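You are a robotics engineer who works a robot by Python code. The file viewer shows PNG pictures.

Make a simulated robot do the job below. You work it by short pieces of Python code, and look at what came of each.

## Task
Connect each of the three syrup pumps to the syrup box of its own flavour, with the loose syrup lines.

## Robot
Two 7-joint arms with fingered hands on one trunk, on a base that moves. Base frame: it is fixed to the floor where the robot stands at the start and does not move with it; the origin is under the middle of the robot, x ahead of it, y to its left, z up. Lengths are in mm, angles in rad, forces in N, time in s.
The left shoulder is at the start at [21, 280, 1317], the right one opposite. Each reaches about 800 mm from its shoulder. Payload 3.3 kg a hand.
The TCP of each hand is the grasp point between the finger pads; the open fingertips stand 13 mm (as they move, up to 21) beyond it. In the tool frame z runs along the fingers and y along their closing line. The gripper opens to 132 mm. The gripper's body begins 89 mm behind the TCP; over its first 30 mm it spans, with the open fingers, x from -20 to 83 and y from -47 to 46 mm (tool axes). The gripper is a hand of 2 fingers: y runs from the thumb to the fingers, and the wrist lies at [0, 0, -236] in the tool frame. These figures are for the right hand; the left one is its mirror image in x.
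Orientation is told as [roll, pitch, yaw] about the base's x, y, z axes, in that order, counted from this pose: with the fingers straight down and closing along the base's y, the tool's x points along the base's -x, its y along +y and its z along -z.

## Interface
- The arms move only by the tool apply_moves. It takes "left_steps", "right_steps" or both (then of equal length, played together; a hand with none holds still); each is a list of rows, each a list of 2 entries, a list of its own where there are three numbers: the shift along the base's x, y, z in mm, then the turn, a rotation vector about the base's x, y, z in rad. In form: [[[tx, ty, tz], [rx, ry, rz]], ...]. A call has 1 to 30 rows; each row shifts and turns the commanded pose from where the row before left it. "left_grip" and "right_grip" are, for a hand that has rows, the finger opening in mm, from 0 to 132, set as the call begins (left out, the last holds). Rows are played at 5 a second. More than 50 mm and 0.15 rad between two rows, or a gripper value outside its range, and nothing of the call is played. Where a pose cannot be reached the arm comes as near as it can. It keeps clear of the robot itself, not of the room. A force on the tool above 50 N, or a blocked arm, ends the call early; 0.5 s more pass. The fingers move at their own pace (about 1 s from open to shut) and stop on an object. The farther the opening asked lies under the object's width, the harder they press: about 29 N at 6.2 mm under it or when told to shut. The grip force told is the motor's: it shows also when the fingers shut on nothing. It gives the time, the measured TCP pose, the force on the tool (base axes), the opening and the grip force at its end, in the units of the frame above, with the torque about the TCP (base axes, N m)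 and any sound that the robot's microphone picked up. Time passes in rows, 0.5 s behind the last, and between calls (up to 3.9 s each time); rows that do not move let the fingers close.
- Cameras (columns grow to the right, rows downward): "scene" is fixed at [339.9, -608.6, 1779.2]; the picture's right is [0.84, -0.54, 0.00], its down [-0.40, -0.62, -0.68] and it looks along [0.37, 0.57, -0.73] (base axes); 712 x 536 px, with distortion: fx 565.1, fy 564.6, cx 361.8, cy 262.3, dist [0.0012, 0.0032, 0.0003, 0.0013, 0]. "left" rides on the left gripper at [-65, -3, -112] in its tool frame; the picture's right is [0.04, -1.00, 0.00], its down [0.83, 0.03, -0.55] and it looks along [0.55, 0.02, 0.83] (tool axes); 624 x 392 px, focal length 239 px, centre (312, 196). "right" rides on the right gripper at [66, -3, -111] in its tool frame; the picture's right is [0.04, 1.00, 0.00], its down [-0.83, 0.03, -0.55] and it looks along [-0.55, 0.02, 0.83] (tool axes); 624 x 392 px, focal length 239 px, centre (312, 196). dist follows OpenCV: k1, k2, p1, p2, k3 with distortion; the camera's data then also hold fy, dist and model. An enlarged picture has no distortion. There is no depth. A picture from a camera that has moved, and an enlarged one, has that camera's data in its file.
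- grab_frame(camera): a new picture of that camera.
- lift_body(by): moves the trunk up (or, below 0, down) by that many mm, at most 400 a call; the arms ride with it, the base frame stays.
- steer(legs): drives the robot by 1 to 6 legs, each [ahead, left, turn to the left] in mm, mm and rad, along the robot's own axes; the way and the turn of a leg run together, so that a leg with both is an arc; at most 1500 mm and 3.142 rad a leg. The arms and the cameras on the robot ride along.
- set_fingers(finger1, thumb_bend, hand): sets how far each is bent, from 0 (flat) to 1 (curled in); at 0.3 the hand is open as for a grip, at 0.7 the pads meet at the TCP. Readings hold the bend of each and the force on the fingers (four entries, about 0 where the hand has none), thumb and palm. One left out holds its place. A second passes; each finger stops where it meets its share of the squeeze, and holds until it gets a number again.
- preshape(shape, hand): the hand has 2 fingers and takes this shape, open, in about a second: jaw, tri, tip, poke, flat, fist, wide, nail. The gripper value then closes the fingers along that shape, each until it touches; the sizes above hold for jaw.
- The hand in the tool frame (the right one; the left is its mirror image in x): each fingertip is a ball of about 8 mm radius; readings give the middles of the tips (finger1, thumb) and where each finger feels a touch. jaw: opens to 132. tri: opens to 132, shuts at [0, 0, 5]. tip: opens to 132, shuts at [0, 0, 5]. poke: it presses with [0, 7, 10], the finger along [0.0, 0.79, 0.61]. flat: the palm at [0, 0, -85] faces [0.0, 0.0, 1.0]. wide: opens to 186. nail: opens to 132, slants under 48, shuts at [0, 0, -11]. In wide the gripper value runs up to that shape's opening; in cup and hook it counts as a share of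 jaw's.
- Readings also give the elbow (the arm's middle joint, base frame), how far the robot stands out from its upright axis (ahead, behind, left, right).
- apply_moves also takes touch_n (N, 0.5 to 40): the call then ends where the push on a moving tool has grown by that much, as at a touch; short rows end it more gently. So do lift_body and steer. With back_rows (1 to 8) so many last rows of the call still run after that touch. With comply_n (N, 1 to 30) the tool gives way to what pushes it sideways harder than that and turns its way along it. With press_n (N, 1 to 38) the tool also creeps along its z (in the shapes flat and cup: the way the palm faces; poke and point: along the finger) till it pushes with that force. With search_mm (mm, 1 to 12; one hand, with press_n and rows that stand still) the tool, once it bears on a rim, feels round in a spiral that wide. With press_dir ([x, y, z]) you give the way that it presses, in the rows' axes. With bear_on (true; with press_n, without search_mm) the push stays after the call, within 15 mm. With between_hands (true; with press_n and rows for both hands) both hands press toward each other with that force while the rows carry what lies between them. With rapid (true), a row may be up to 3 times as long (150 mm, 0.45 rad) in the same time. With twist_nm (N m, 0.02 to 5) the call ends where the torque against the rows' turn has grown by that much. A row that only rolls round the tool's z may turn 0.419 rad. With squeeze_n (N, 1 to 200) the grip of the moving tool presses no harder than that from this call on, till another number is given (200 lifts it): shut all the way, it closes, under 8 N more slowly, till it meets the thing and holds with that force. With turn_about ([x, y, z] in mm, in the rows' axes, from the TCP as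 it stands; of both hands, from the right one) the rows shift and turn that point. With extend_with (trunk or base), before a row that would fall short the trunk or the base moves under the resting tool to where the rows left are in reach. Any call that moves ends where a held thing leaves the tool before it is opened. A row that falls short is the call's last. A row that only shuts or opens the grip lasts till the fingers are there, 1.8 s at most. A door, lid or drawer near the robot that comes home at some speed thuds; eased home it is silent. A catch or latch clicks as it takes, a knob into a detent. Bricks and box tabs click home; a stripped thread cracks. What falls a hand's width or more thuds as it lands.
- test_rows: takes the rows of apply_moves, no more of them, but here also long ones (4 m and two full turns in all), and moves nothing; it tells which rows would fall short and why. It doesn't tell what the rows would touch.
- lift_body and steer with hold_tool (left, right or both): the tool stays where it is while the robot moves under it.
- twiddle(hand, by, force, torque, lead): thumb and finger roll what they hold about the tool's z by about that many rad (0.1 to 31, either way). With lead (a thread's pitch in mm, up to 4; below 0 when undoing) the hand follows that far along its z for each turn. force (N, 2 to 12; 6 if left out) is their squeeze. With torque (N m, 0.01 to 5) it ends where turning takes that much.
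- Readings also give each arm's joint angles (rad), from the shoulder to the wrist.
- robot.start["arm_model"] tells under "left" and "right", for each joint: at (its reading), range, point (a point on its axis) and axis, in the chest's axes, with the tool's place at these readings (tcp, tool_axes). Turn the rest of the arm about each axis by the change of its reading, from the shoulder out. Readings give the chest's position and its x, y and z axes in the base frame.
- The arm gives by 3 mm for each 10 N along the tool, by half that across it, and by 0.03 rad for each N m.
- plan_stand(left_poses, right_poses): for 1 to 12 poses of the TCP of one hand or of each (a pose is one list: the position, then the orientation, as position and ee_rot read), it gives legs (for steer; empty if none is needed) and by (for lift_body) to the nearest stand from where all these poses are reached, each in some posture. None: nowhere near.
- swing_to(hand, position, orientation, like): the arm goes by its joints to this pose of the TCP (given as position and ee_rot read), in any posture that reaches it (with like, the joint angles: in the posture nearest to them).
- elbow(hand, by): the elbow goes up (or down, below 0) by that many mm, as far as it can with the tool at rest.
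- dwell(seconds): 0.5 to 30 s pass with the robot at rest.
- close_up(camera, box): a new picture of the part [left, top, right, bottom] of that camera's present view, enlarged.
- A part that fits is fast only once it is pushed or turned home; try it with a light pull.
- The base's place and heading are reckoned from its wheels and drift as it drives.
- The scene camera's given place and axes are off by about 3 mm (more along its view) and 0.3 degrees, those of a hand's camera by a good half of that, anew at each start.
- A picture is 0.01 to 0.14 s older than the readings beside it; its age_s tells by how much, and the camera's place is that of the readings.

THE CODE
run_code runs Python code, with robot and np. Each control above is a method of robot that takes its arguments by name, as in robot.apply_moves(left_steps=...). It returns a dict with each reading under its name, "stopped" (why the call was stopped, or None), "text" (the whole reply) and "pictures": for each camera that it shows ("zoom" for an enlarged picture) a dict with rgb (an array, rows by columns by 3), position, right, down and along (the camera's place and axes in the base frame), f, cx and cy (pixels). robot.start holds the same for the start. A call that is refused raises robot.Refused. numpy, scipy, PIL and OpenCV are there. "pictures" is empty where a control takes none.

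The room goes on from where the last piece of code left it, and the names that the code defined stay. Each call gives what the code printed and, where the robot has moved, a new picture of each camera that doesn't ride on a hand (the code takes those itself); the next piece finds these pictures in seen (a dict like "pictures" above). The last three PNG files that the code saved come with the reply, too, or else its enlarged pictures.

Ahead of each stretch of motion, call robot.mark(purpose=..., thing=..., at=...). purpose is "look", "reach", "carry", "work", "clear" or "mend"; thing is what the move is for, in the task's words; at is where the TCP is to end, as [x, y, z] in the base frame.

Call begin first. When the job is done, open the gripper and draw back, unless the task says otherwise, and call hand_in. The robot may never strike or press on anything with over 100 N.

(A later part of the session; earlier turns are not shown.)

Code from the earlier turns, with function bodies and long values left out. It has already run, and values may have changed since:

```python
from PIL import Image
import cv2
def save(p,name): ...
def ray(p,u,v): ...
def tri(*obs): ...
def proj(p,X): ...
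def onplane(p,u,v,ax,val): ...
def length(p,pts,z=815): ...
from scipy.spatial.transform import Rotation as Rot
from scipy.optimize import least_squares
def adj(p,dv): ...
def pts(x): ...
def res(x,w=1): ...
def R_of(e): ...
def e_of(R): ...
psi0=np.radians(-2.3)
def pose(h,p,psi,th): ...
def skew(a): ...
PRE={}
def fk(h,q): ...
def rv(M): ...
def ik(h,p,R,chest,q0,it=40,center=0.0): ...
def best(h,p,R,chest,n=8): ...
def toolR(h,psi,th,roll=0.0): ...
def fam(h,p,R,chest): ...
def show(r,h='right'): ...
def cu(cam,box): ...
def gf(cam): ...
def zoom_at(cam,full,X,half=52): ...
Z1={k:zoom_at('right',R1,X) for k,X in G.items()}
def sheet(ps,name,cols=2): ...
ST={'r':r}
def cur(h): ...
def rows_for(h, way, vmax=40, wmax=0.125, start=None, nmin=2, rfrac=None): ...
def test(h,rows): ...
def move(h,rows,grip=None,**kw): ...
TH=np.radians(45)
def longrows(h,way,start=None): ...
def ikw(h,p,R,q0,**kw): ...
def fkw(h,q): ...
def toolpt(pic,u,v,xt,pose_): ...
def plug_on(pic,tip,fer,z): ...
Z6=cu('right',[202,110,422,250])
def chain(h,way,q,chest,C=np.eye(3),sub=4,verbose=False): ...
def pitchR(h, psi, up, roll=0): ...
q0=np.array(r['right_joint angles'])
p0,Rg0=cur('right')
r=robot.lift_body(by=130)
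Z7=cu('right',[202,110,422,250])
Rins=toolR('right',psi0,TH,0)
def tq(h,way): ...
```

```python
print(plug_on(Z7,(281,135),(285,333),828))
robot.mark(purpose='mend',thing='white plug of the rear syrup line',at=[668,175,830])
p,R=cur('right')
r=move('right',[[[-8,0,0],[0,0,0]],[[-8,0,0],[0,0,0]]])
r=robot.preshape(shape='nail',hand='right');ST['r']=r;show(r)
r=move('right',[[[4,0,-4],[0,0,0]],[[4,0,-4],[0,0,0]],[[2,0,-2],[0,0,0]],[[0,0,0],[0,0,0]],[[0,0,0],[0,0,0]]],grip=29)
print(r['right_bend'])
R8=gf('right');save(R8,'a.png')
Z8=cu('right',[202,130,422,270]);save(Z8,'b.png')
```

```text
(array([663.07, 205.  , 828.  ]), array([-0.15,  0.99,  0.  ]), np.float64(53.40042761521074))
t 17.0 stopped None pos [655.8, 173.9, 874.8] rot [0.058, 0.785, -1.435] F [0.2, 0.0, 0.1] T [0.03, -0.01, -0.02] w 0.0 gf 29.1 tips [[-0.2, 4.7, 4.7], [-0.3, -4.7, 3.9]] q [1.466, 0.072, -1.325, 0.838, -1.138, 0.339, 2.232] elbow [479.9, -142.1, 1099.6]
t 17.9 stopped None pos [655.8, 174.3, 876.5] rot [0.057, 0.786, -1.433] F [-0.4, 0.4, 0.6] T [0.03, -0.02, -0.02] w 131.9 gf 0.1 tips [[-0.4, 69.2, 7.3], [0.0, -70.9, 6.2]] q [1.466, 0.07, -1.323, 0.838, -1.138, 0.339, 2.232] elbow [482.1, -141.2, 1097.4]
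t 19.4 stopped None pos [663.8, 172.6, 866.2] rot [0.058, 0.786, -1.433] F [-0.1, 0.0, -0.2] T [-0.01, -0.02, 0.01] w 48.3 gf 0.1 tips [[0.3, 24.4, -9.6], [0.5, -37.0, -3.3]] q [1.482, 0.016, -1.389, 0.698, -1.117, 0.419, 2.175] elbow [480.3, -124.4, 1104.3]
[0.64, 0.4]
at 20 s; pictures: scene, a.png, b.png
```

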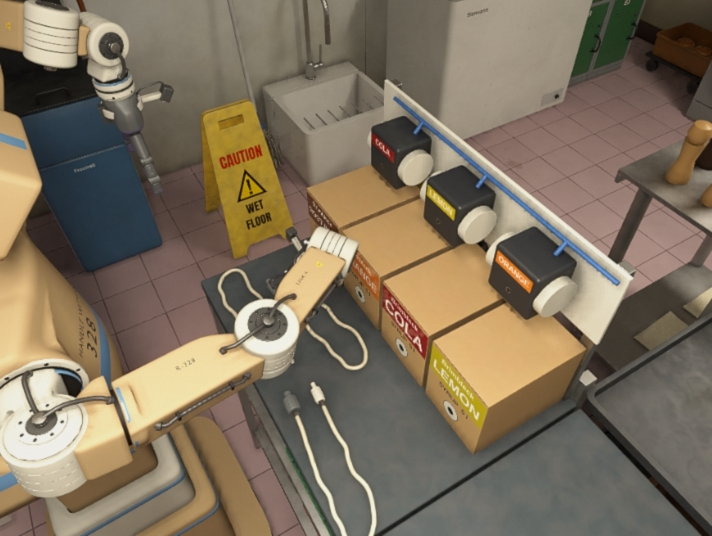

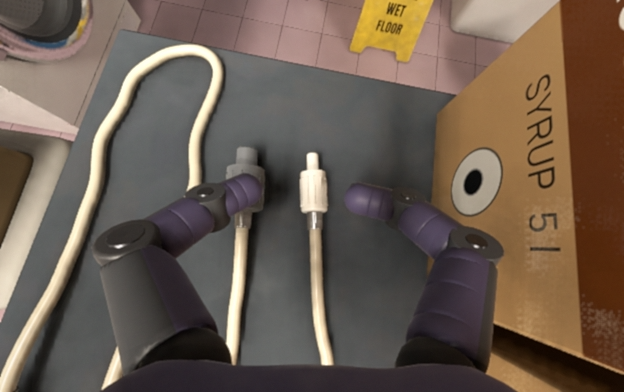

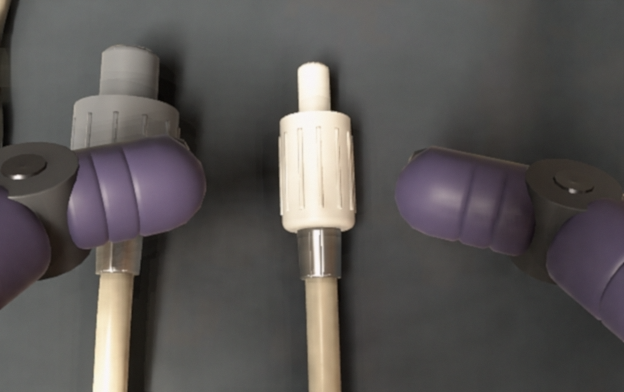

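```python
r=robot.grab_frame(camera='right');R8=r['pictures']['right'];print(r['text'])
Z8=cu('right',[182,130,442,290]);save(Z8,'b.png');save(R8,'a.png')
```

```text
taken
at 20 s; pictures: b.png, a.png
```

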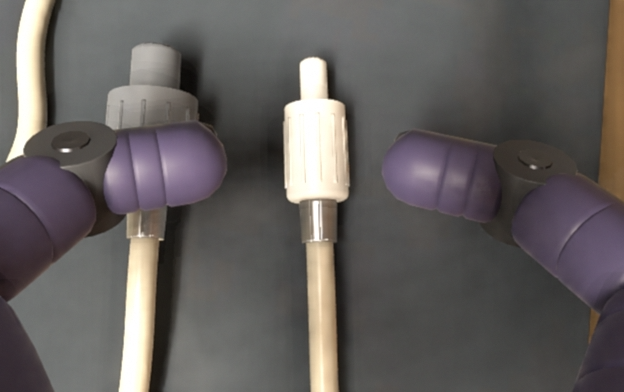

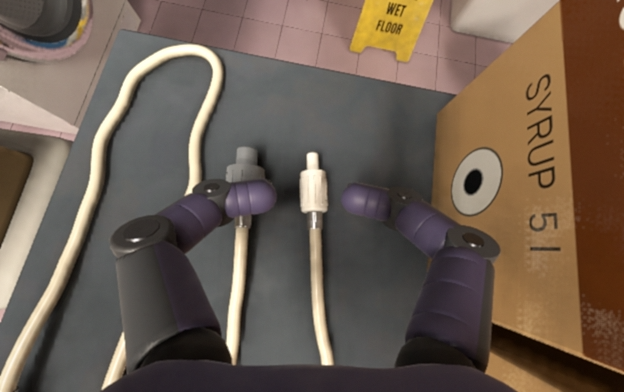

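```python
tip,d,Ln=plug_on(Z8,(313,61),(320,241),829);print(tip,d,Ln,np.degrees(np.arctan2(d[1],d[0])))
print('grey',onplane(Z8,152,110,2,833))
r=robot.preshape(shape='jaw',hand='right');ST['r']=r
c=tip-d*28
Rg=toolR('right',np.radians(97),TH,-0.0)
BALL=np.array([0,-0.3,4.8]);tcp=c-Rg@BALL;tcp[2]=834;print(tcp)
robot.mark(purpose='mend',thing='white plug of the rear syrup line',at=list(map(float,tcp)))
r=move('right',rows_for('right',[(tcp+[0,0,28],Rg)],nmin=5),grip=29)
r=move('right',rows_for('right',[(tcp+[0,0,-1],Rg)],vmax=10),touch_n=2)
def feel(r,h='right'):print(r[h+'_finger forces'],[l for l in r['text'].split('\n') if h+'_touch' in l])
feel(r)
Z9=cu('right',[202,110,422,250]);save(Z9,'a.png')
```

```text
[663.97 205.4  829.  ] [-0.16  0.99  0.  ] 53.28225893037165 99.40424373313425
grey [621.09 182.44 833.  ]
[669.25 174.44 834.  ]
t 22.2 stopped None pos [673.2, 174.8, 860.9] rot [0.004, 0.784, -1.446] F [0.4, -0.2, -0.7] T [0.02, 0.01, -0.03] w 49.2 gf 0.1 tips [[0.0, 26.9, 5.6], [-0.5, -39.3, 5.9]] q [1.557, -0.143, -1.719, 0.408, -1.018, 0.785, 2.213] elbow [475.7, -80.3, 1116.6]
t 23.8 stopped None pos [667.8, 174.7, 832.9] rot [-0.008, 0.789, -1.453] F [-0.7, -1.0, 2.1] T [0.02, -0.01, 0.02] w 29.2 gf 0.0 tips [[0.7, 21.7, 5.2], [-0.1, -23.7, 4.8]] q [1.499, -0.147, -1.752, 0.393, -0.962, 0.798, 2.211] elbow [471.5, -79.4, 1099.1]
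[0.8, 0.0, 0.1, 0.0, 0.3, 0.0] ['right_touch: [[-5.1, 21.8, 14.0], -]']
at 24 s; pictures: scene, a.png
```

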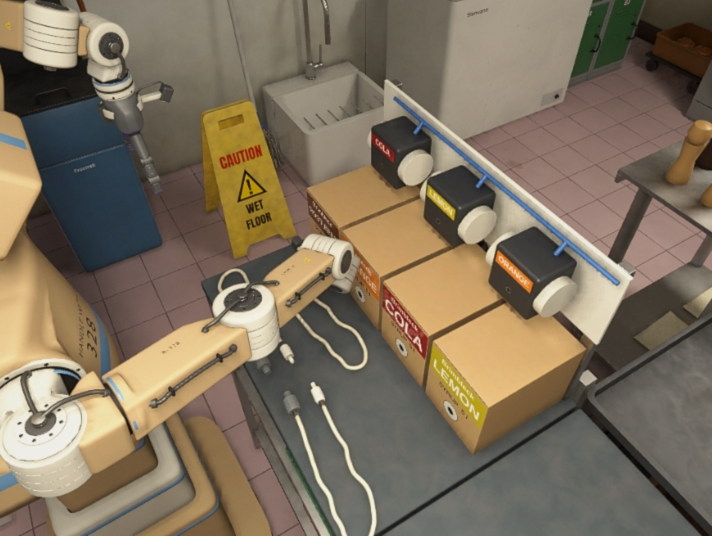

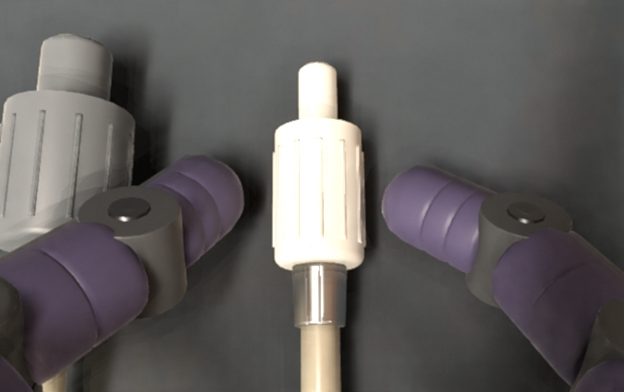

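```python
Zr=[[0,0,0],[0,0,0]]
r=move('right',[Zr]*3,grip=0,squeeze_n=9,press_n=2,press_dir=[0,0,-1]);feel(r)
Za=cu('right',[202,110,422,250])
r=move('right',[[[0,0,5],[0,0,0]],[[0,0,8],[0,0,0]]]);feel(r)
Zb=cu('right',[202,110,422,250])
r=robot.dwell(seconds=2);ST['r']=r;show(r);feel(r)
Zc=cu('right',[202,110,422,250])
sheet([Z9,Za,Zb,Zc],'a.png')
```

```text
t 25.3 stopped None pos [667.9, 175.2, 832.9] rot [-0.008, 0.789, -1.453] F [-0.8, 0.6, 1.9] T [0.01, 0.01, 0.04] w 14.6 gf 4.2 tips [[0.2, 15.5, 5.1], [-0.1, -15.0, 3.5]] q [1.499, -0.148, -1.756, 0.391, -0.958, 0.801, 2.215] elbow [474.5, -79.7, 1097.3]
[4.0, 0.0, 0.0, 0.1, 4.6, 0.0] ['right_touch: [[-0.6, 9.7, 5.7], [-1.1, -9.5, 7.5]]']
t 26.1 stopped None pos [668.3, 174.2, 846.0] rot [-0.006, 0.789, -1.453] F [-0.6, 0.7, -0.1] T [0.0, 0.0, 0.0] w 15.6 gf 4.1 tips [[0.2, 15.5, 5.1], [-0.1, -15.0, 3.5]] q [1.522, -0.134, -1.705, 0.41, -1.011, 0.768, 2.19] elbow [477.7, -82.4, 1102.9]
[3.1, 0.0, 0.1, 0.0, 3.1, 0.1] ['right_touch: [[-1.2, 9.9, 4.4], [-0.4, -8.7, 5.4]]']
t 28.1 stopped None pos [668.3, 174.3, 846.0] rot [-0.006, 0.789, -1.453] F [-0.1, 0.3, -0.9] T [0.01, -0.02, -0.01] w 15.6 gf 3.7 tips [[0.2, 15.5, 5.1], [-0.1, -15.0, 3.5]] q [1.522, -0.136, -1.709, 0.41, -1.009, 0.771, 2.194] elbow [477.1, -81.4, 1105.5]
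[3.2, 0.0, 0.0, 0.1, 3.1, 0.0] ['right_touch: [[-1.2, 9.0, 5.1], [0.2, -9.1, 5.0]]']
at 28 s; pictures: scene, a.png
```

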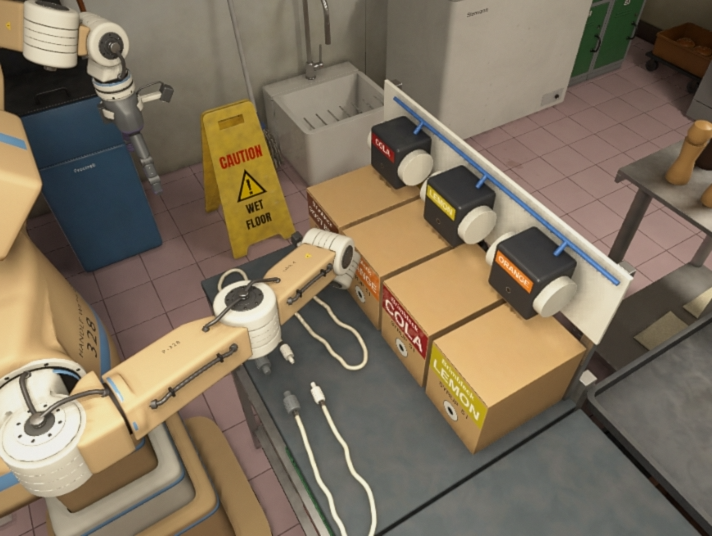

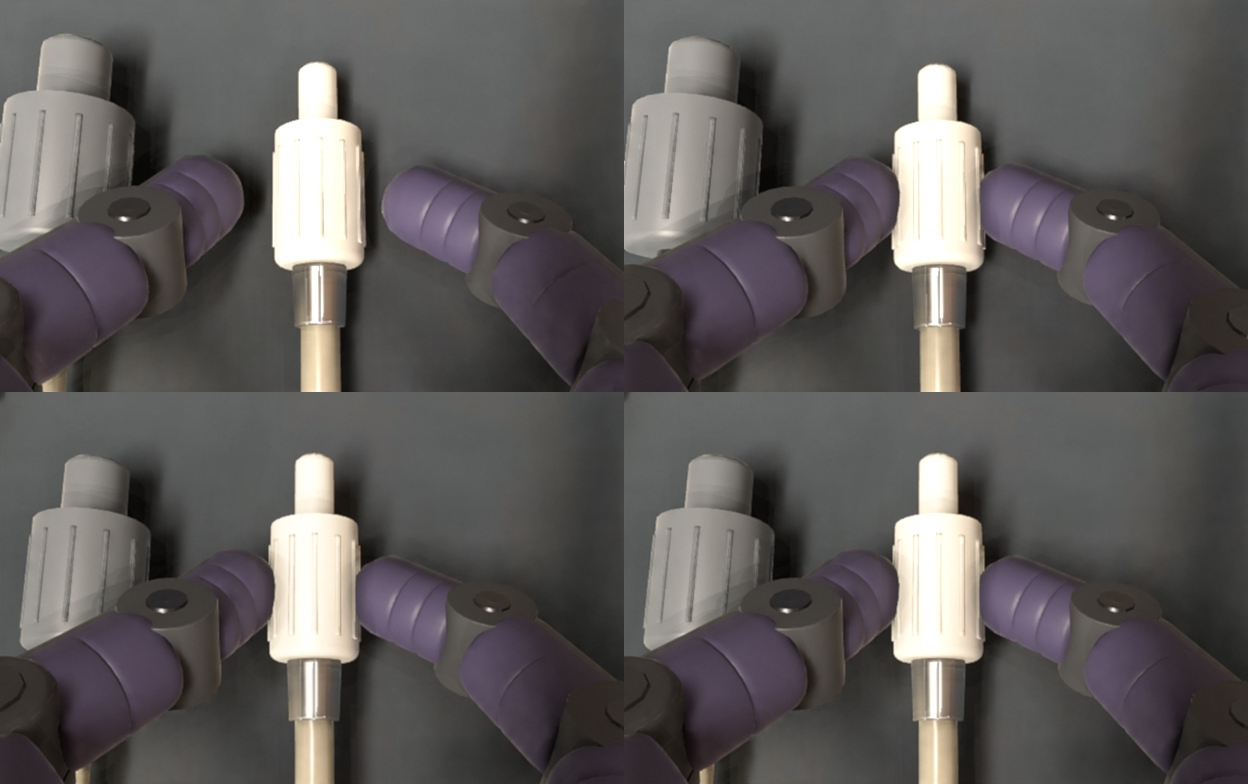

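```python
def shift(a,b,box=(285,50,350,135)):
    A=cv2.cvtColor(a['rgb'],cv2.COLOR_RGB2GRAY).astype(np.float32);B=cv2.cvtColor(b['rgb'],cv2.COLOR_RGB2GRAY).astype(np.float32)
    l,t,rr,bb=box;m=cv2.matchTemplate(B[max(0,t-20):bb+20,l-20:rr+20],A[t:bb,l:rr],cv2.TM_CCOEFF_NORMED);y,x=np.unravel_index(m.argmax(),m.shape)
    f=lambda u,v,w:0.5*(u-w)/(u-2*v+w)
    try:return round(x-20+f(*m[y,x-1:x+2]),2),round(y-min(20,t)+f(*m[y-1:y+2,x]),2)
    except Exception:return x-20,y-20
print(shift(Zb,Zc),shift(Zb,Zc,(285,250,345,340)))
r=move('right',[Zr]*3,grip=0,squeeze_n=12);feel(r)
Zd=cu('right',[202,110,422,250])
r=robot.dwell(seconds=2);ST['r']=r;show(r);feel(r)
Ze=cu('right',[202,110,422,250])
print(shift(Zc,Zd),shift(Zc,Zd,(285,250,345,340)),shift(Zd,Ze),shift(Zd,Ze,(285,250,345,340)))
sheet([Zc,Zd,Ze],'a.png')
```

```text
(np.float64(-0.08), np.float64(-0.03)) (np.float64(0.05), np.float64(0.03))
t 28.8 stopped None pos [668.3, 174.3, 846.0] rot [-0.006, 0.789, -1.453] F [0.1, -0.1, 0.3] T [0.02, -0.02, 0.0] w 14.3 gf 5.4 tips [[0.2, 15.5, 5.1], [-0.1, -15.0, 3.5]] q [1.522, -0.136, -1.709, 0.41, -1.009, 0.771, 2.194] elbow [477.1, -81.4, 1105.5]
[4.3, 0.0, 0.0, 0.0, 4.3, 0.0] ['right_touch: [[-0.7, 9.4, 5.8], [-0.2, -8.8, 4.5]]']
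t 30.8 stopped None pos [668.3, 174.3, 846.0] rot [-0.006, 0.789, -1.453] F [0.3, 1.0, 0.0] T [0.0, 0.0, 0.0] w 14.4 gf 6.1 tips [[0.2, 15.5, 5.1], [-0.1, -15.0, 3.5]] q [1.522, -0.136, -1.709, 0.41, -1.009, 0.771, 2.194] elbow [477.1, -81.4, 1105.5]
[4.6, 0.0, 0.0, 0.0, 4.7, 0.0] ['right_touch: [[-1.1, 8.7, 4.9], [0.7, -7.3, 4.6]]']
(np.float64(-0.26), np.float64(-0.38)) (np.float64(3.37), np.float64(-0.44)) (np.float64(0.27), np.float64(0.34)) (np.float64(-1.57), np.float64(0.21))
at 31 s; pictures: scene, a.png
```

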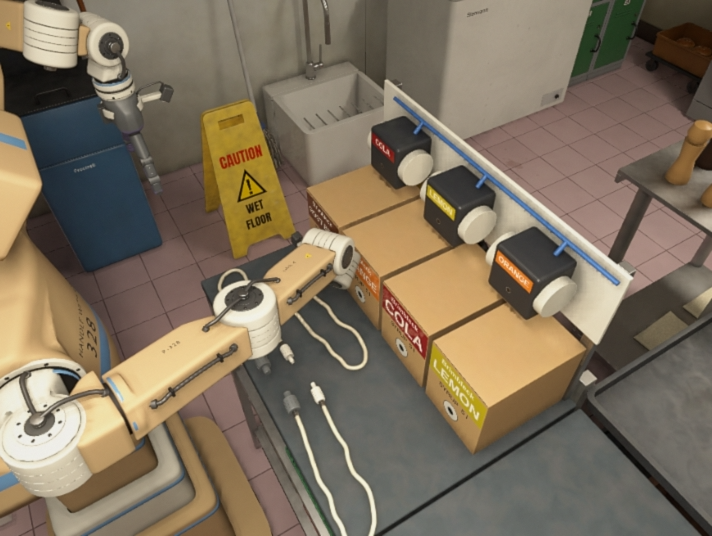

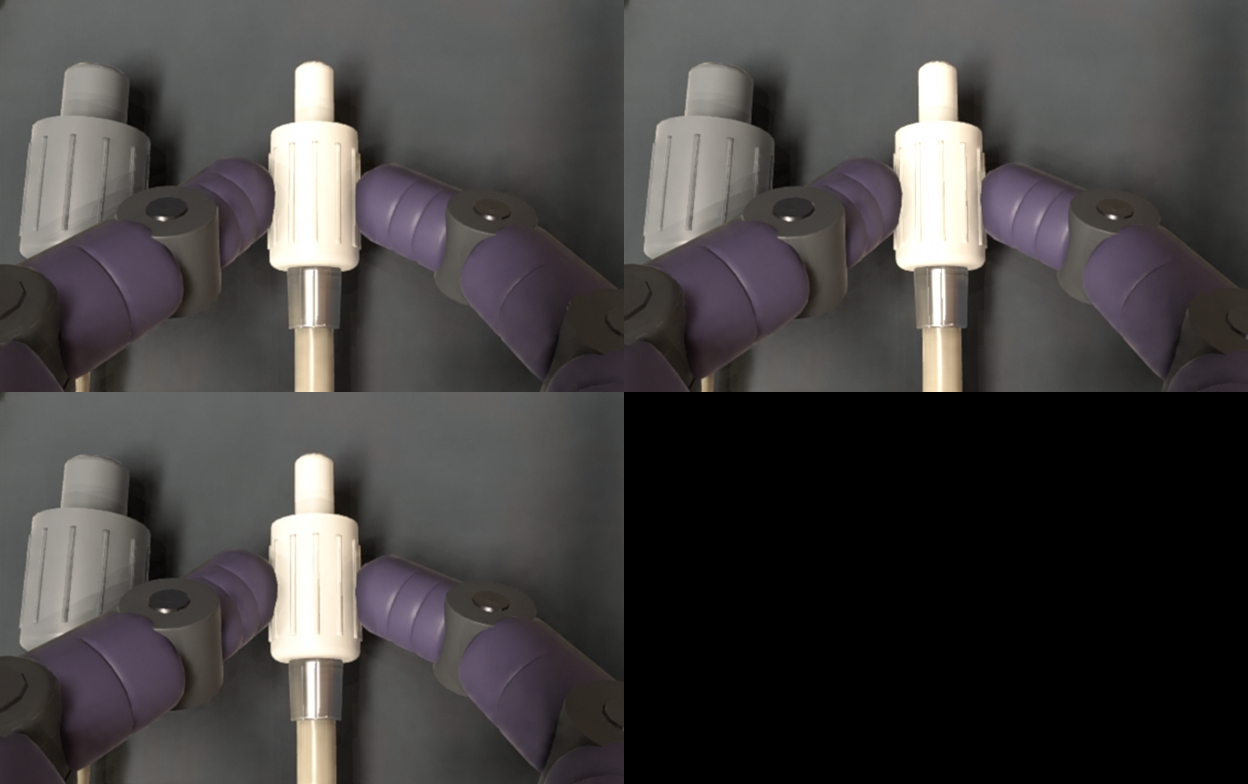

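```python
r=move('right',[Zr]*3,grip=0,squeeze_n=24);feel(r)
Zf=cu('right',[202,110,422,250])
r=robot.dwell(seconds=1.5);ST['r']=r;show(r);feel(r)
Zg=cu('right',[202,110,422,250])
print(shift(Ze,Zf),shift(Ze,Zf,(285,250,345,340)),shift(Zf,Zg),shift(Zf,Zg,(285,250,345,340)))
sheet([Zf,Zg],'a.png')
```

```text
t 31.5 stopped None pos [668.3, 174.3, 846.0] rot [-0.006, 0.789, -1.453] F [-0.5, 0.1, 0.7] T [-0.01, 0.01, -0.01] w 14.7 gf 11.1 tips [[0.2, 15.5, 5.1], [0.0, -14.9, 4.0]] q [1.522, -0.136, -1.709, 0.41, -1.009, 0.771, 2.194] elbow [477.1, -81.4, 1105.5]
[9.1, 0.0, 0.1, 0.1, 9.1, 0.1] ['right_touch: [[-1.2, 10.4, 4.8], [0.1, -8.2, 5.9]]']
t 33.0 stopped None pos [668.3, 174.3, 846.0] rot [-0.006, 0.789, -1.453] F [0.1, 0.1, -0.7] T [-0.02, -0.02, 0.0] w 13.8 gf 10.8 tips [[0.2, 15.5, 5.1], [0.0, -14.9, 4.0]] q [1.522, -0.136, -1.709, 0.41, -1.009, 0.771, 2.194] elbow [477.1, -81.4, 1105.5]
[9.0, 0.1, 0.0, 0.1, 9.1, 0.1] ['right_touch: [[-0.3, 10.1, 5.0], [0.1, -7.9, 4.5]]']
(np.float64(0.91), np.float64(0.85)) (np.float64(1.87), np.float64(1.24)) (np.float64(0.75), np.float64(-0.27)) (np.float64(-0.84), np.float64(-0.64))
at 33 s; pictures: scene, a.png
```

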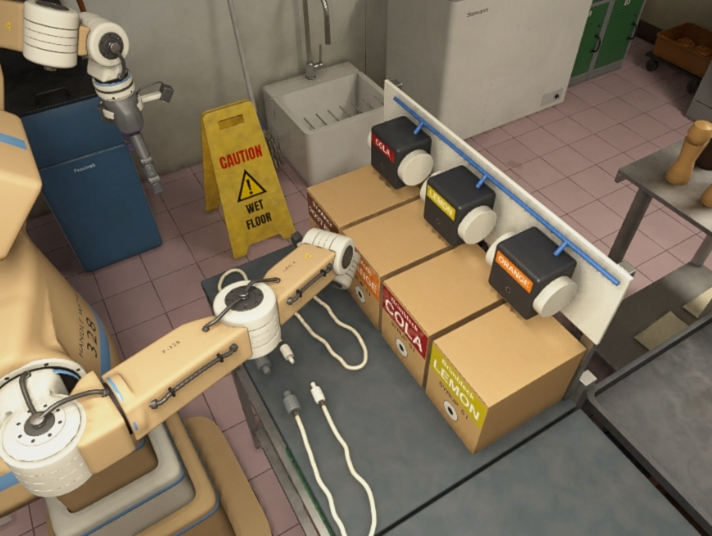

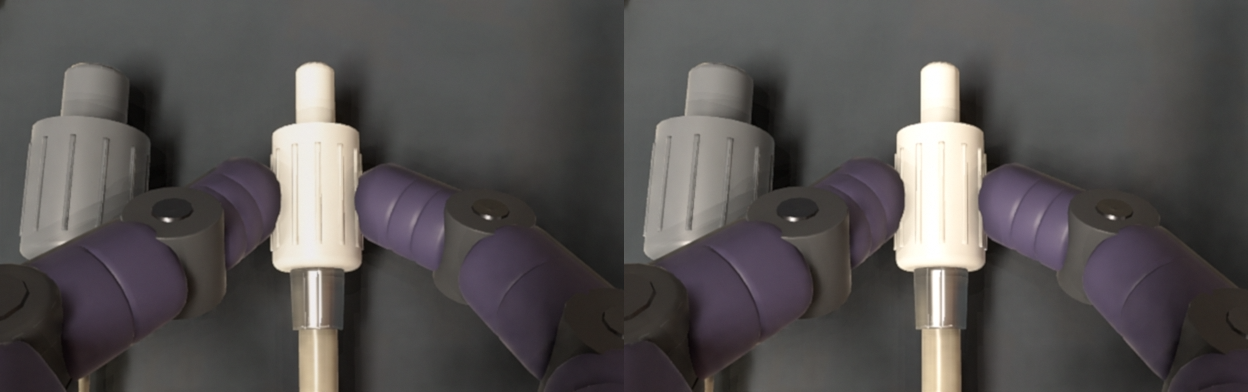

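```python
robot.mark(purpose='carry',thing='white plug of the rear line to the orange pump',at=[790,-238,1080])
r=robot.lift_body(by=140);ST['r']=r;show(r);feel(r);print(r['chest position'])
Zh=cu('right',[202,110,422,250]);save(Zh,'a.png');print(shift(Zg,Zh),shift(Zg,Zh,(285,250,345,340)))
for up in (0,0.3):
  for mid in ([((680,60,995),1.0),((700,-110,1020),0.3)],[((690,90,990),0.6),((700,-80,1020),0.0)],[((690,40,1020),1.15),((730,-130,1065),0.45)],[((700,60,1010),1.5),((740,-100,1050),0.9)]):
    print(up,mid,end=' ')
    tq('right',[(p,pitchR('right',ps,up)) for p,ps in mid]+[((785,-238,1082),Rins)])
```

```text
t 35.3 stopped None pos [667.9, 175.1, 985.2] rot [-0.002, 0.784, -1.448] F [0.2, -0.2, -0.6] T [-0.02, -0.03, -0.04] w 13.7 gf 11.0 tips [[0.2, 15.5, 5.1], [0.0, -14.9, 4.0]] q [1.501, -0.143, -1.834, 0.419, -0.885, 0.857, 2.309] elbow [467.4, -78.5, 1245.6]
[9.1, 0.0, 0.0, 0.0, 9.2, 0.0] ['right_touch: [[-0.9, 9.5, 5.5], [-0.2, -8.0, 5.1]]']
[168.4, 131.9, 1274.6]
(np.float64(0.4), np.float64(0.99)) (np.float64(-0.93), np.float64(2.24))
0 [((680, 60, 995), 1.0), ((700, -110, 1020), 0.3)] 17 right hand would fall short: row 11, 12, 13 (row 11: joint 5, 7 at its end (1 is at the shoulder); short by 33.0 mm and 0.122 rad; another posture of the arm reaches the last pose; with extend_with the robot looks for a place from
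0 [((690, 90, 990), 0.6), ((700, -80, 1020), 0.0)] 20 every row is in reach
0 [((690, 40, 1020), 1.15), ((730, -130, 1065), 0.45)] 15 right hand would fall short: row 10, 11, 12 (row 10: joint 5, 7 at its end (1 is at the shoulder); short by 8.0 mm and 0.035 rad; another posture of the arm reaches the last pose; with extend_with the robot looks for a place from 
0 [((700, 60, 1010), 1.5), ((740, -100, 1050), 0.9)] 17 every row is in reach
0.3 [((680, 60, 995), 1.0), ((700, -110, 1020), 0.3)] 17 every row is in reach
0.3 [((690, 90, 990), 0.6), ((700, -80, 1020), 0.0)] 20 every row is in reach
0.3 [((690, 40, 1020), 1.15), ((730, -130, 1065), 0.45)] 17 every row is in reach
0.3 [((700, 60, 1010), 1.5), ((740, -100, 1050), 0.9)] 17 every row is in reach
at 36 s; pictures: scene, a.png
```

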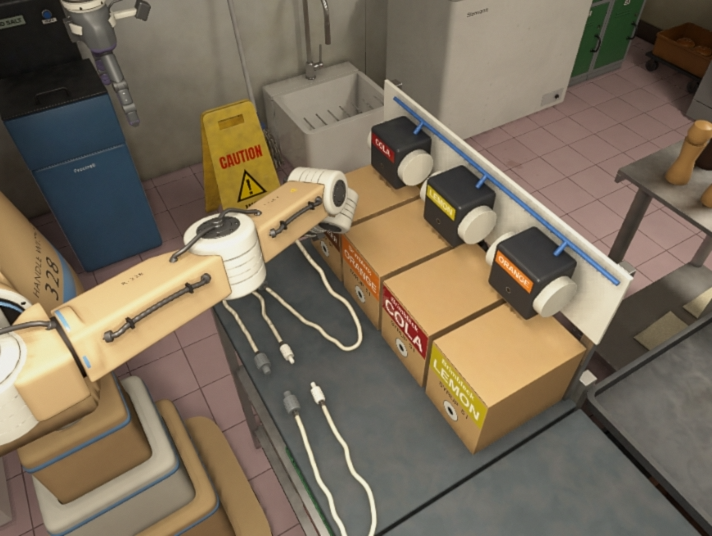

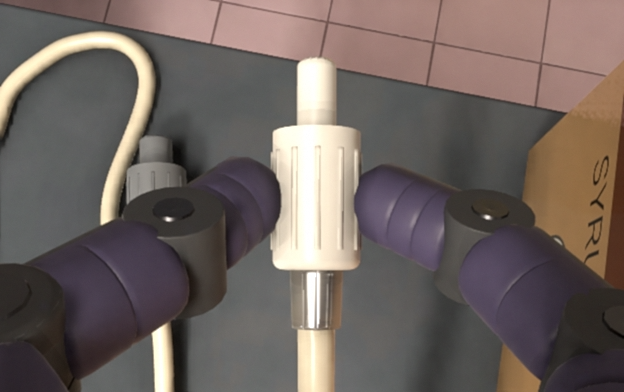

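```python
po=onplane(Z1['po'],300,197.5,2,1078);print(po)
AX=np.array([np.cos(psi0),np.sin(psi0),0])
pre=po-AX*78+[0,0,3]
rows=rows_for('right',[((690,40,1020),pitchR('right',1.15,0.25)),((728,-130,1062),pitchR('right',0.45,0.25)),(pre,Rins)],vmax=34,wmax=0.11)
test('right',rows)
r=move('right',rows);feel(r)
Ri=gf('right');save(Ri,'a.png')
Zi=cu('right',[202,60,422,250]);save(Zi,'b.png')
Si=zoom_at('scene',robot.start['pictures']['scene'],po-AX*45,half=60);save(Si,'c.png')
```

```text
[ 862.91 -236.63 1078.  ]
18 every row is in reach
right fingertips at the last pose, as now bent (base frame): [[787.0, -249.0, 1079.0], [788.0, -220.0, 1079.0]]
t 43.8 stopped None pos [783.9, -233.1, 1081.9] rot [-0.003, 0.788, 3.094] F [-0.4, 0.3, -0.1] T [-0.01, -0.02, 0.01] w 13.6 gf 23.8 tips [[-0.1, 13.4, 5.1], [-0.3, -13.2, 4.5]] q [0.986, 0.419, -0.044, 1.335, -1.445, -1.176, 3.002] elbow [419.6, -265.3, 1146.9]
[21.7, 0.0, 0.0, 0.0, 21.2, 0.0] ['right_touch: [[0.6, 9.5, 5.0], [-0.3, -7.8, 5.0]]']
at 44 s; pictures: scene, a.png, b.png, c.png
```

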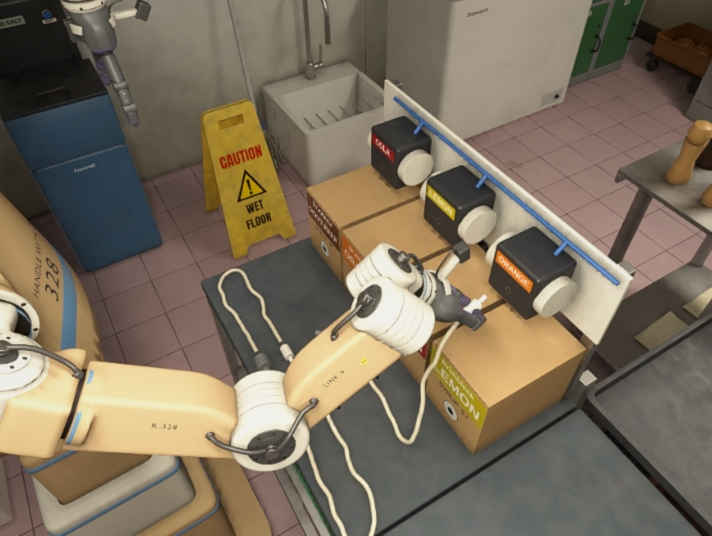

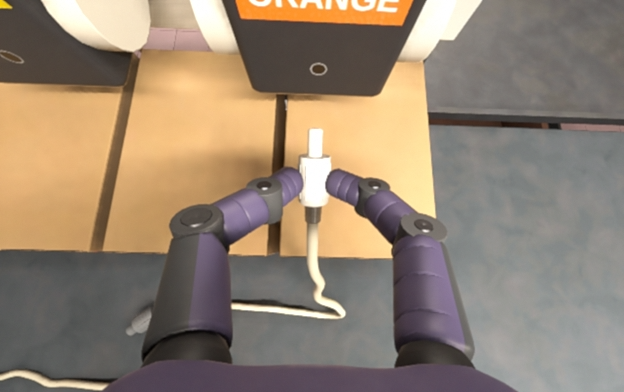

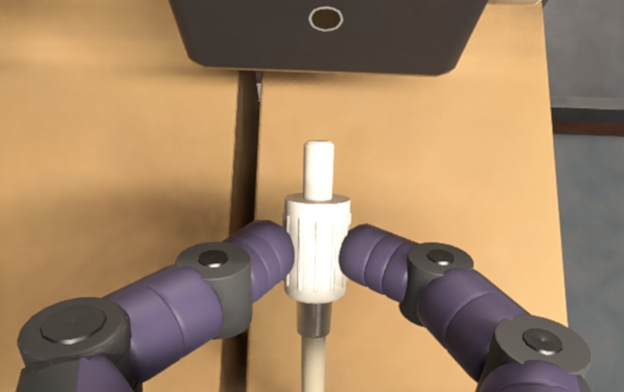

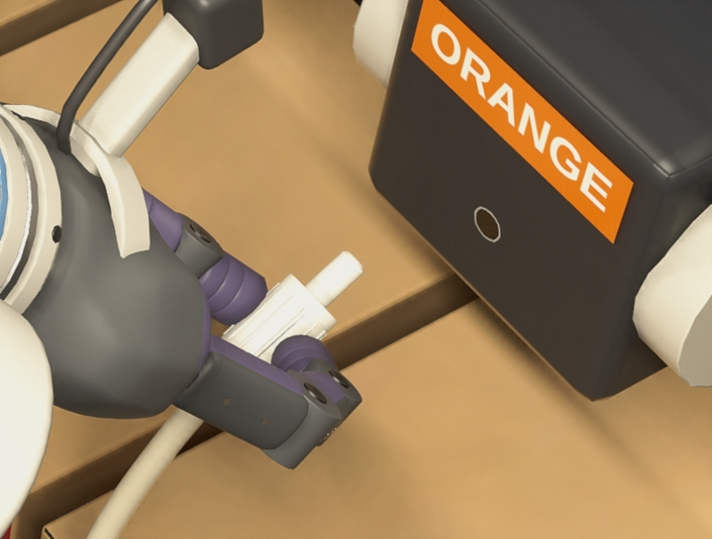

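```python
def crop(p,box,s=4):
    l,t,rr,b=box;im=cv2.resize(p['rgb'][t:b,l:rr],None,fx=s,fy=s,interpolation=cv2.INTER_CUBIC);return im
def circ(c,a,rad,n=40):
    a=a/np.linalg.norm(a);u=np.cross(a,[0,0,1.]);u/=np.linalg.norm(u);v=np.cross(a,u);t=np.linspace(0,2*np.pi,n)
    return c+rad*(np.outer(np.cos(t),u)+np.outer(np.sin(t),v))
def projs(p,X):
    d=np.array(X)-p['position'];z=d@p['along']
    return np.c_[p['cx']+p['f']*(d@p['right'])/z,p['cy']+p.get('fy',p['f'])*(d@p['down'])/z]
Zj=cu('right',[262,115,366,240]);Zk=cu('right',[266,40,370,105])
print(Zj['rgb'].shape,Zj['f'])
sheet([Zj,Zk],'a.png')
Image.fromarray(crop(Si,(200,180,520,400),3)).save('b.png')
Zh2=Zg
```

```text
(392, 624, 3) 748.3
at 44 s; pictures: a.png, b.png
```

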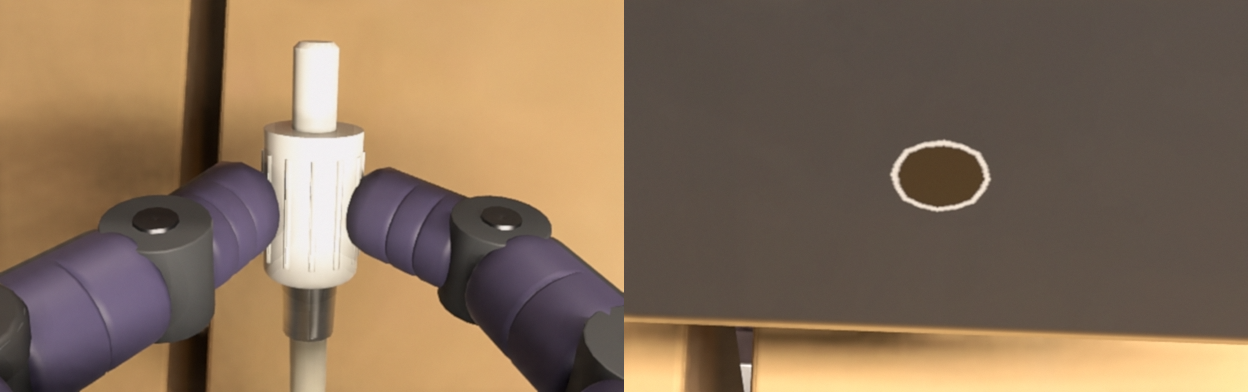

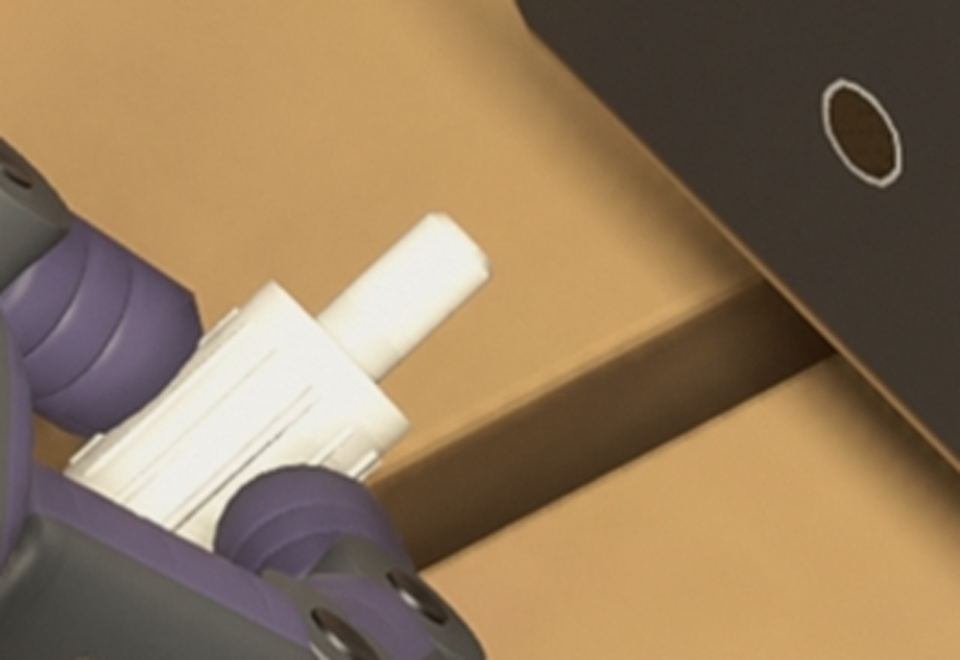

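```python
sc=lambda u,v:(200+(u+.5)/3-.5,180+(v+.5)/3-.5)
P_tip=tri((Zj,316,45),(Si,*sc(463,240)));P_fr=tri((Zj,314,132),(Si,*sc(341,354)));P_po=tri((Zk,317,175.5),(Si,*sc(862,133)))
print(P_tip,P_fr,P_po)
dd=P_tip[0]-P_fr[0];print(dd,np.linalg.norm(dd),np.degrees(np.arcsin(dd[2]/np.linalg.norm(dd))),np.degrees(np.arctan2(dd[1],dd[0])))
print('hand only',tri((Zk,317,175.5),(Z1['po'],300,197.5)))
p,R=cur('right');ball=p+R@np.array([0,0,4.8]);print('ball',ball)
o,dv=ray(Zk,317,175.5)
# fit from the hand camera alone, axis through the pinch
def fitplug(pic,tip,front,fer,ball,Ln=(14.3,53.5)):
    def f(x):
        a=np.array([np.cos(x[1])*np.cos(x[0]),np.cos(x[1])*np.sin(x[0]),np.sin(x[1])]);T=x[2:5]
        rr=np.r_[proj(pic,T)-tip,proj(pic,T-a*Ln[0])-front,proj(pic,T-a*Ln[1])-fer]
        w=ball-T;off=w-(w@a)*a
        return np.r_[rr,off*[1,0.3,1]]
    s=least_squares(f,np.r_[0,0.3,ball+[25,0,10]]);return s.x,s.fun
x,fu=fitplug(Zj,(316,45),(314,132),(308,334),ball);print(np.degrees(x[:2]),x[2:],fu)
q=np.array(r['right_joint angles'])
for thd in (15,20,25):
  for roll in (0,0.3,-0.3,-0.6):
    qq,ep,er=ikw('right',(848,-237,1084),toolR('right',psi0,np.radians(thd),roll),[1.1,0.1,0,1.0,-0.2,-1.6,1.8],center=0.3);print(thd,roll,qq,round(ep,1),round(er,3),fkw('right',qq)[2][3].round())
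```

```text
(array([ 814.23, -235.36, 1084.9 ]), [0.9, 0.9]) (array([ 801.12, -235.28, 1077.63]), [1.1, 1.1]) (array([ 863.11, -238.63, 1071.17]), [0.8, 0.8])
[13.1  -0.08  7.27] 14.982445464854496 29.008740246349202 -0.34020640760273885
hand only (array([ 861.78, -237.83, 1075.55]), [2.6, 2.6])
ball [ 787.3  -233.25 1078.51]
[-1.4  35.91] [ 808.61 -234.73 1093.88] [ 0.18 -0.09 -0.27  0.1   0.07 -0.   -0.02  0.29  0.06]
15 0 [ 1.59  0.15  0.02  0.1  -0.   -1.41  1.47] 42.4 0.02 [ 473. -193. 1306.]
15 0.3 [ 1.55  0.24  0.37  0.14 -0.   -1.46  1.39] 50.7 0.037 [ 467. -229. 1293.]
15 -0.3 [ 1.59  0.04 -0.32  0.07 -0.   -1.38  1.57] 39.7 0.024 [ 477. -153. 1305.]
15 -0.6 [ 1.55 -0.06 -0.65  0.05 -0.   -1.38  1.67] 43.1 0.034 [ 476. -115. 1289.]
20 0 [ 1.61  0.15  0.03  0.05 -0.   -1.3   1.47] 25.4 0.01 [ 473. -194. 1310.]
20 0.3 [ 1.57  0.25  0.38  0.09 -0.   -1.36  1.38] 34.5 0.023 [ 466. -231. 1297.]
20 -0.3 [ 1.59  0.04 -0.31  0.05 -0.   -1.28  1.57] 21.9 0.013 [ 477. -153. 1305.]
20 -0.6 [ 1.39  0.06 -0.65  0.45 -0.   -1.5   1.67] 27.3 0.021 [ 476. -151. 1242.]
25 0 [ 1.46  0.14  0.06  0.33 -0.   -1.35  1.46] 6.4 0.005 [ 475. -192. 1268.]
25 0.3 [ 1.4   0.17  0.43  0.45 -0.01 -1.46  1.37] 19.5 0.012 [ 470. -212. 1247.]
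25 -0.3 [ 1.51  0.06 -0.3   0.2  -0.   -1.26  1.57] 1.8 0.004 [ 478. -160. 1282.]
25 -0.6 [ 1.43  0.03 -0.65  0.32 -0.   -1.34  1.68] 5.9 0.006 [ 477. -141. 1254.]
at 44 s; pictures: none, as the robot has not moved
```

```python
TH2=np.radians(50);R50=toolR('right',psi0,TH2,0)
robot.mark(purpose='mend',thing='white plug of the rear line',at=[790,-237,1004])
rows=rows_for('right',[((790,-236,1030),R50)],vmax=22);test('right',rows)
r=move('right',rows);feel(r)
r=move('right',[[[0,0,-7],[0,0,0]]]*4,touch_n=9);feel(r)
Zl=cu('right',[262,115,366,240]);Sl=zoom_at('scene',robot.start['pictures']['scene'],(800,-237,1005),half=60)
Zk2=cu('right',[202,0,422,138])
sheet([Zl,Zk2],'a.png');save(Sl,'b.png')
```

```text
4 every row is in reach
right fingertips at the last pose, as now bent (base frame): [[794.0, -251.0, 1027.0], [794.0, -224.0, 1028.0]]
t 45.2 stopped None pos [790.2, -237.5, 1030.3] rot [0.005, 0.866, 3.106] F [-1.2, -0.6, -0.3] T [0.02, 0.04, 0.0] w 13.6 gf 11.1 tips [[-0.1, 13.4, 5.1], [0.4, -14.2, 4.0]] q [0.735, 0.461, -0.094, 1.461, -0.956, -1.063, 2.656] elbow [380.5, -276.4, 1098.0]
[10.1, 0.1, 0.0, 0.0, 10.0, 0.0] ['right_touch: [[0.3, 8.2, 5.8], [0.0, -7.5, 6.3]]']
t 47.3 stopped stopped in row 4 (right hand): the force on the tool changed by as much as was asked; the commanded pose now lies on the row's line, as far along as the tool got pos [791.0, -237.3, 1007.9] rot [0.003, 0.873, 3.106] F [2.1, 0.6, 4.1] T [0.04, 0.03, 0.0] w 12.6 gf 24.3 tips [[0.0, 11.7, 4.5], [0.9, -11.9, 3.5]] q [0.681, 0.482, -0.15, 1.454, -0.819, -1.005, 2.59] elbow [367.7, -280.7, 1088.2]
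['time: 47.3', "right joints allow a turn about the tool's z of: [2.443, -6.283]", 'trunk travel left (down, up): [-556.0, 204.0]', 'robot x, y, heading: [162.0, 136.9, -0.002]', 'stands out: [646.0, 302.0, 393.0, 476.0]', 'chest position: [168.9, 131.2, 1275.0]', 'chest axes: [[0.9999, -0.0012, -0.0127], [0.0012, 1.0, 0.0006], [0.0127, -0.0007, 0.9999]]', "stopped in row 4 (right hand): the force on the tool changed by as much as was asked; the commanded pose now lies on the row's line, as far along as the tool got"]
[18.3, 0.0, 0.0, 0.0, 19.5, 0.0] ['right_touch: [[-2.5, 7.3, 5.8], [-1.6, -6.6, 4.8]]']
at 47 s; pictures: scene, a.png, b.png
```

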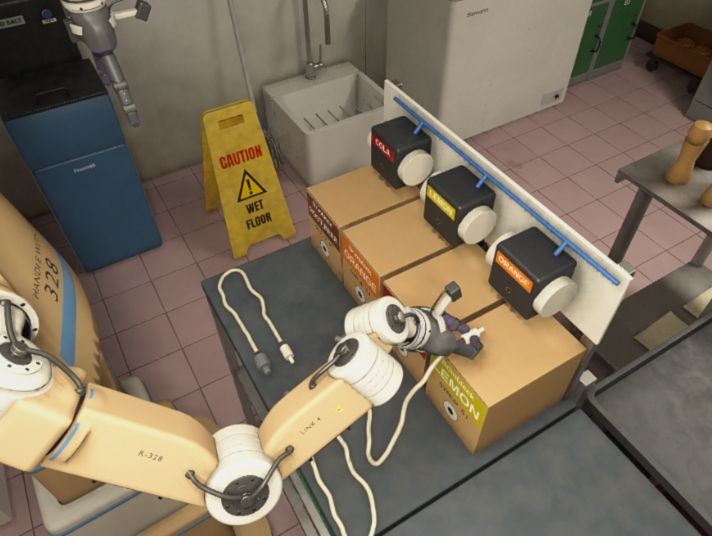

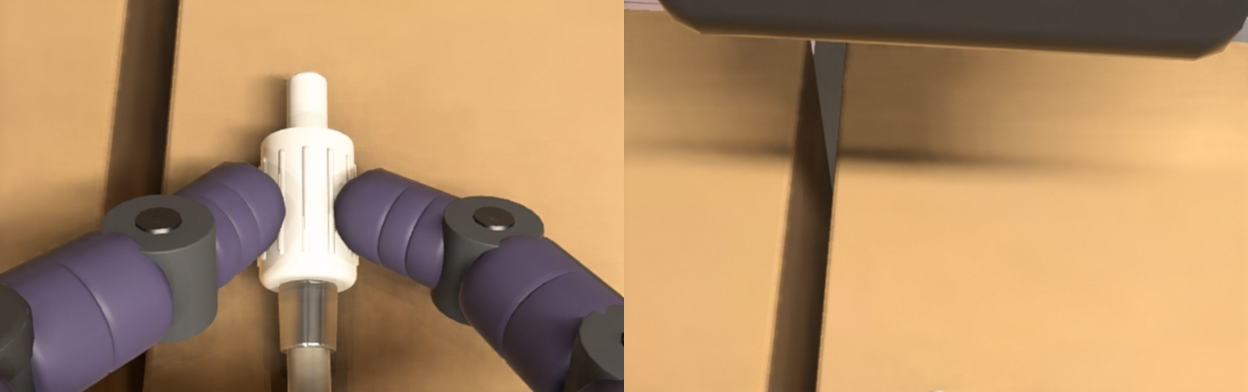

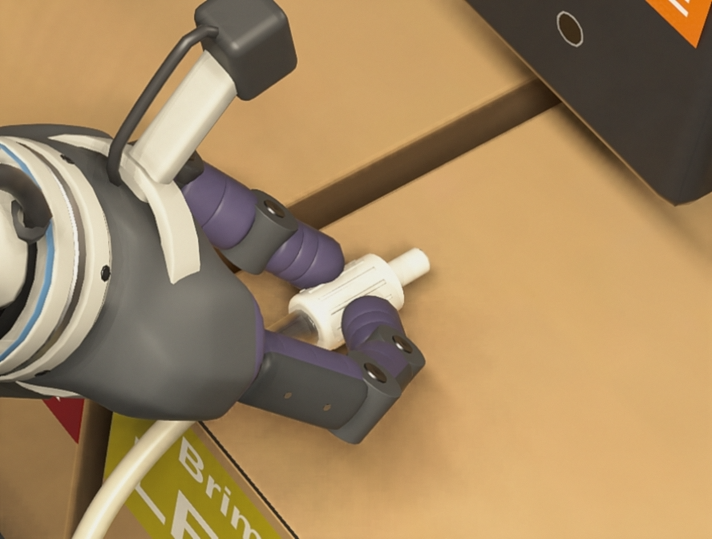

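```python
p,R=cur('right')
R63=toolR('right',psi0,np.radians(63),0)
w=rv(R63@R.T)
test('right',longrows('right',[(p+[0,0,-7],R63),((800,-236,1075),R63),((848,-238,1075),R63)]))
r=move('right',[Zr,Zr]+[[[-0.3,0,-1.2],list(map(float,w/4))]]*4+[Zr]*2,squeeze_n=2,grip=0,press_n=4,press_dir=[0,0,-1]);feel(r)
Zm=cu('right',[262,115,366,240]);Sm=zoom_at('scene',robot.start['pictures']['scene'],(800,-237,1005),half=60)
save(Zm,'a.png');save(Sm,'b.png')
```

```text
3 every row is in reach
right fingertips at the last pose, as now bent (base frame): [[851.0, -250.0, 1071.0], [852.0, -226.0, 1071.0]]
t 49.3 stopped None pos [788.9, -237.0, 1006.5] rot [0.002, 1.099, 3.104] F [-0.2, 0.4, 2.4] T [0.01, 0.03, 0.05] w 14.3 gf 2.1 tips [[0.4, 15.4, 5.1], [-0.2, -15.0, 4.5]] q [0.485, 0.572, -0.297, 1.6, -0.328, -0.803, 2.412] elbow [322.4, -299.0, 1064.3]
[1.8, 0.1, 0.1, 0.0, 2.4, 0.0] ['right_touch: [[-1.8, 7.8, 4.9], [-2.1, -8.9, 5.9]]']
at 49 s; pictures: scene, a.png, b.png
```

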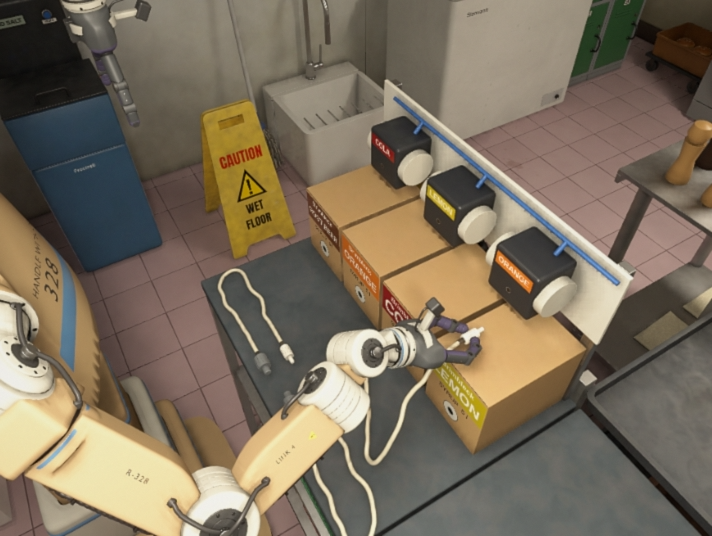

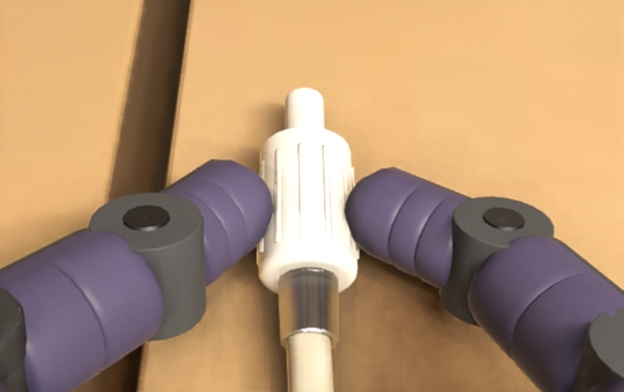

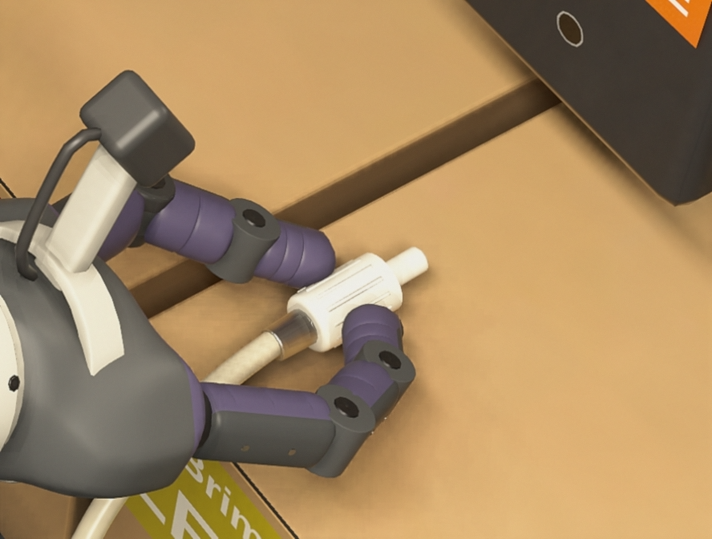

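```python
r=move('right',[[[0,0,-1.5],[0,0,0]]]*3+[Zr]*2,squeeze_n=1,grip=0,press_n=8,press_dir=[0,0,-1]);feel(r)
Zm=cu('right',[262,115,366,240]);Sm=zoom_at('scene',robot.start['pictures']['scene'],(800,-237,1005),half=60)
save(Zm,'a.png');save(Sm,'b.png')
```

```text
t 50.6 stopped None pos [789.5, -236.0, 1000.4] rot [-0.004, 1.102, 3.099] F [-1.3, 0.7, 7.2] T [0.05, -0.04, 0.04] w 13.7 gf 1.1 tips [[-0.2, 15.3, 6.4], [-0.7, -14.1, 5.3]] q [0.476, 0.569, -0.305, 1.585, -0.297, -0.78, 2.396] elbow [322.3, -295.8, 1064.3]
[2.4, 0.0, 0.0, 0.0, 6.1, 0.0] ['right_touch: [[-1.0, 11.0, 8.0], [-2.8, -13.9, 11.0]]']
at 51 s; pictures: scene, a.png, b.png
```

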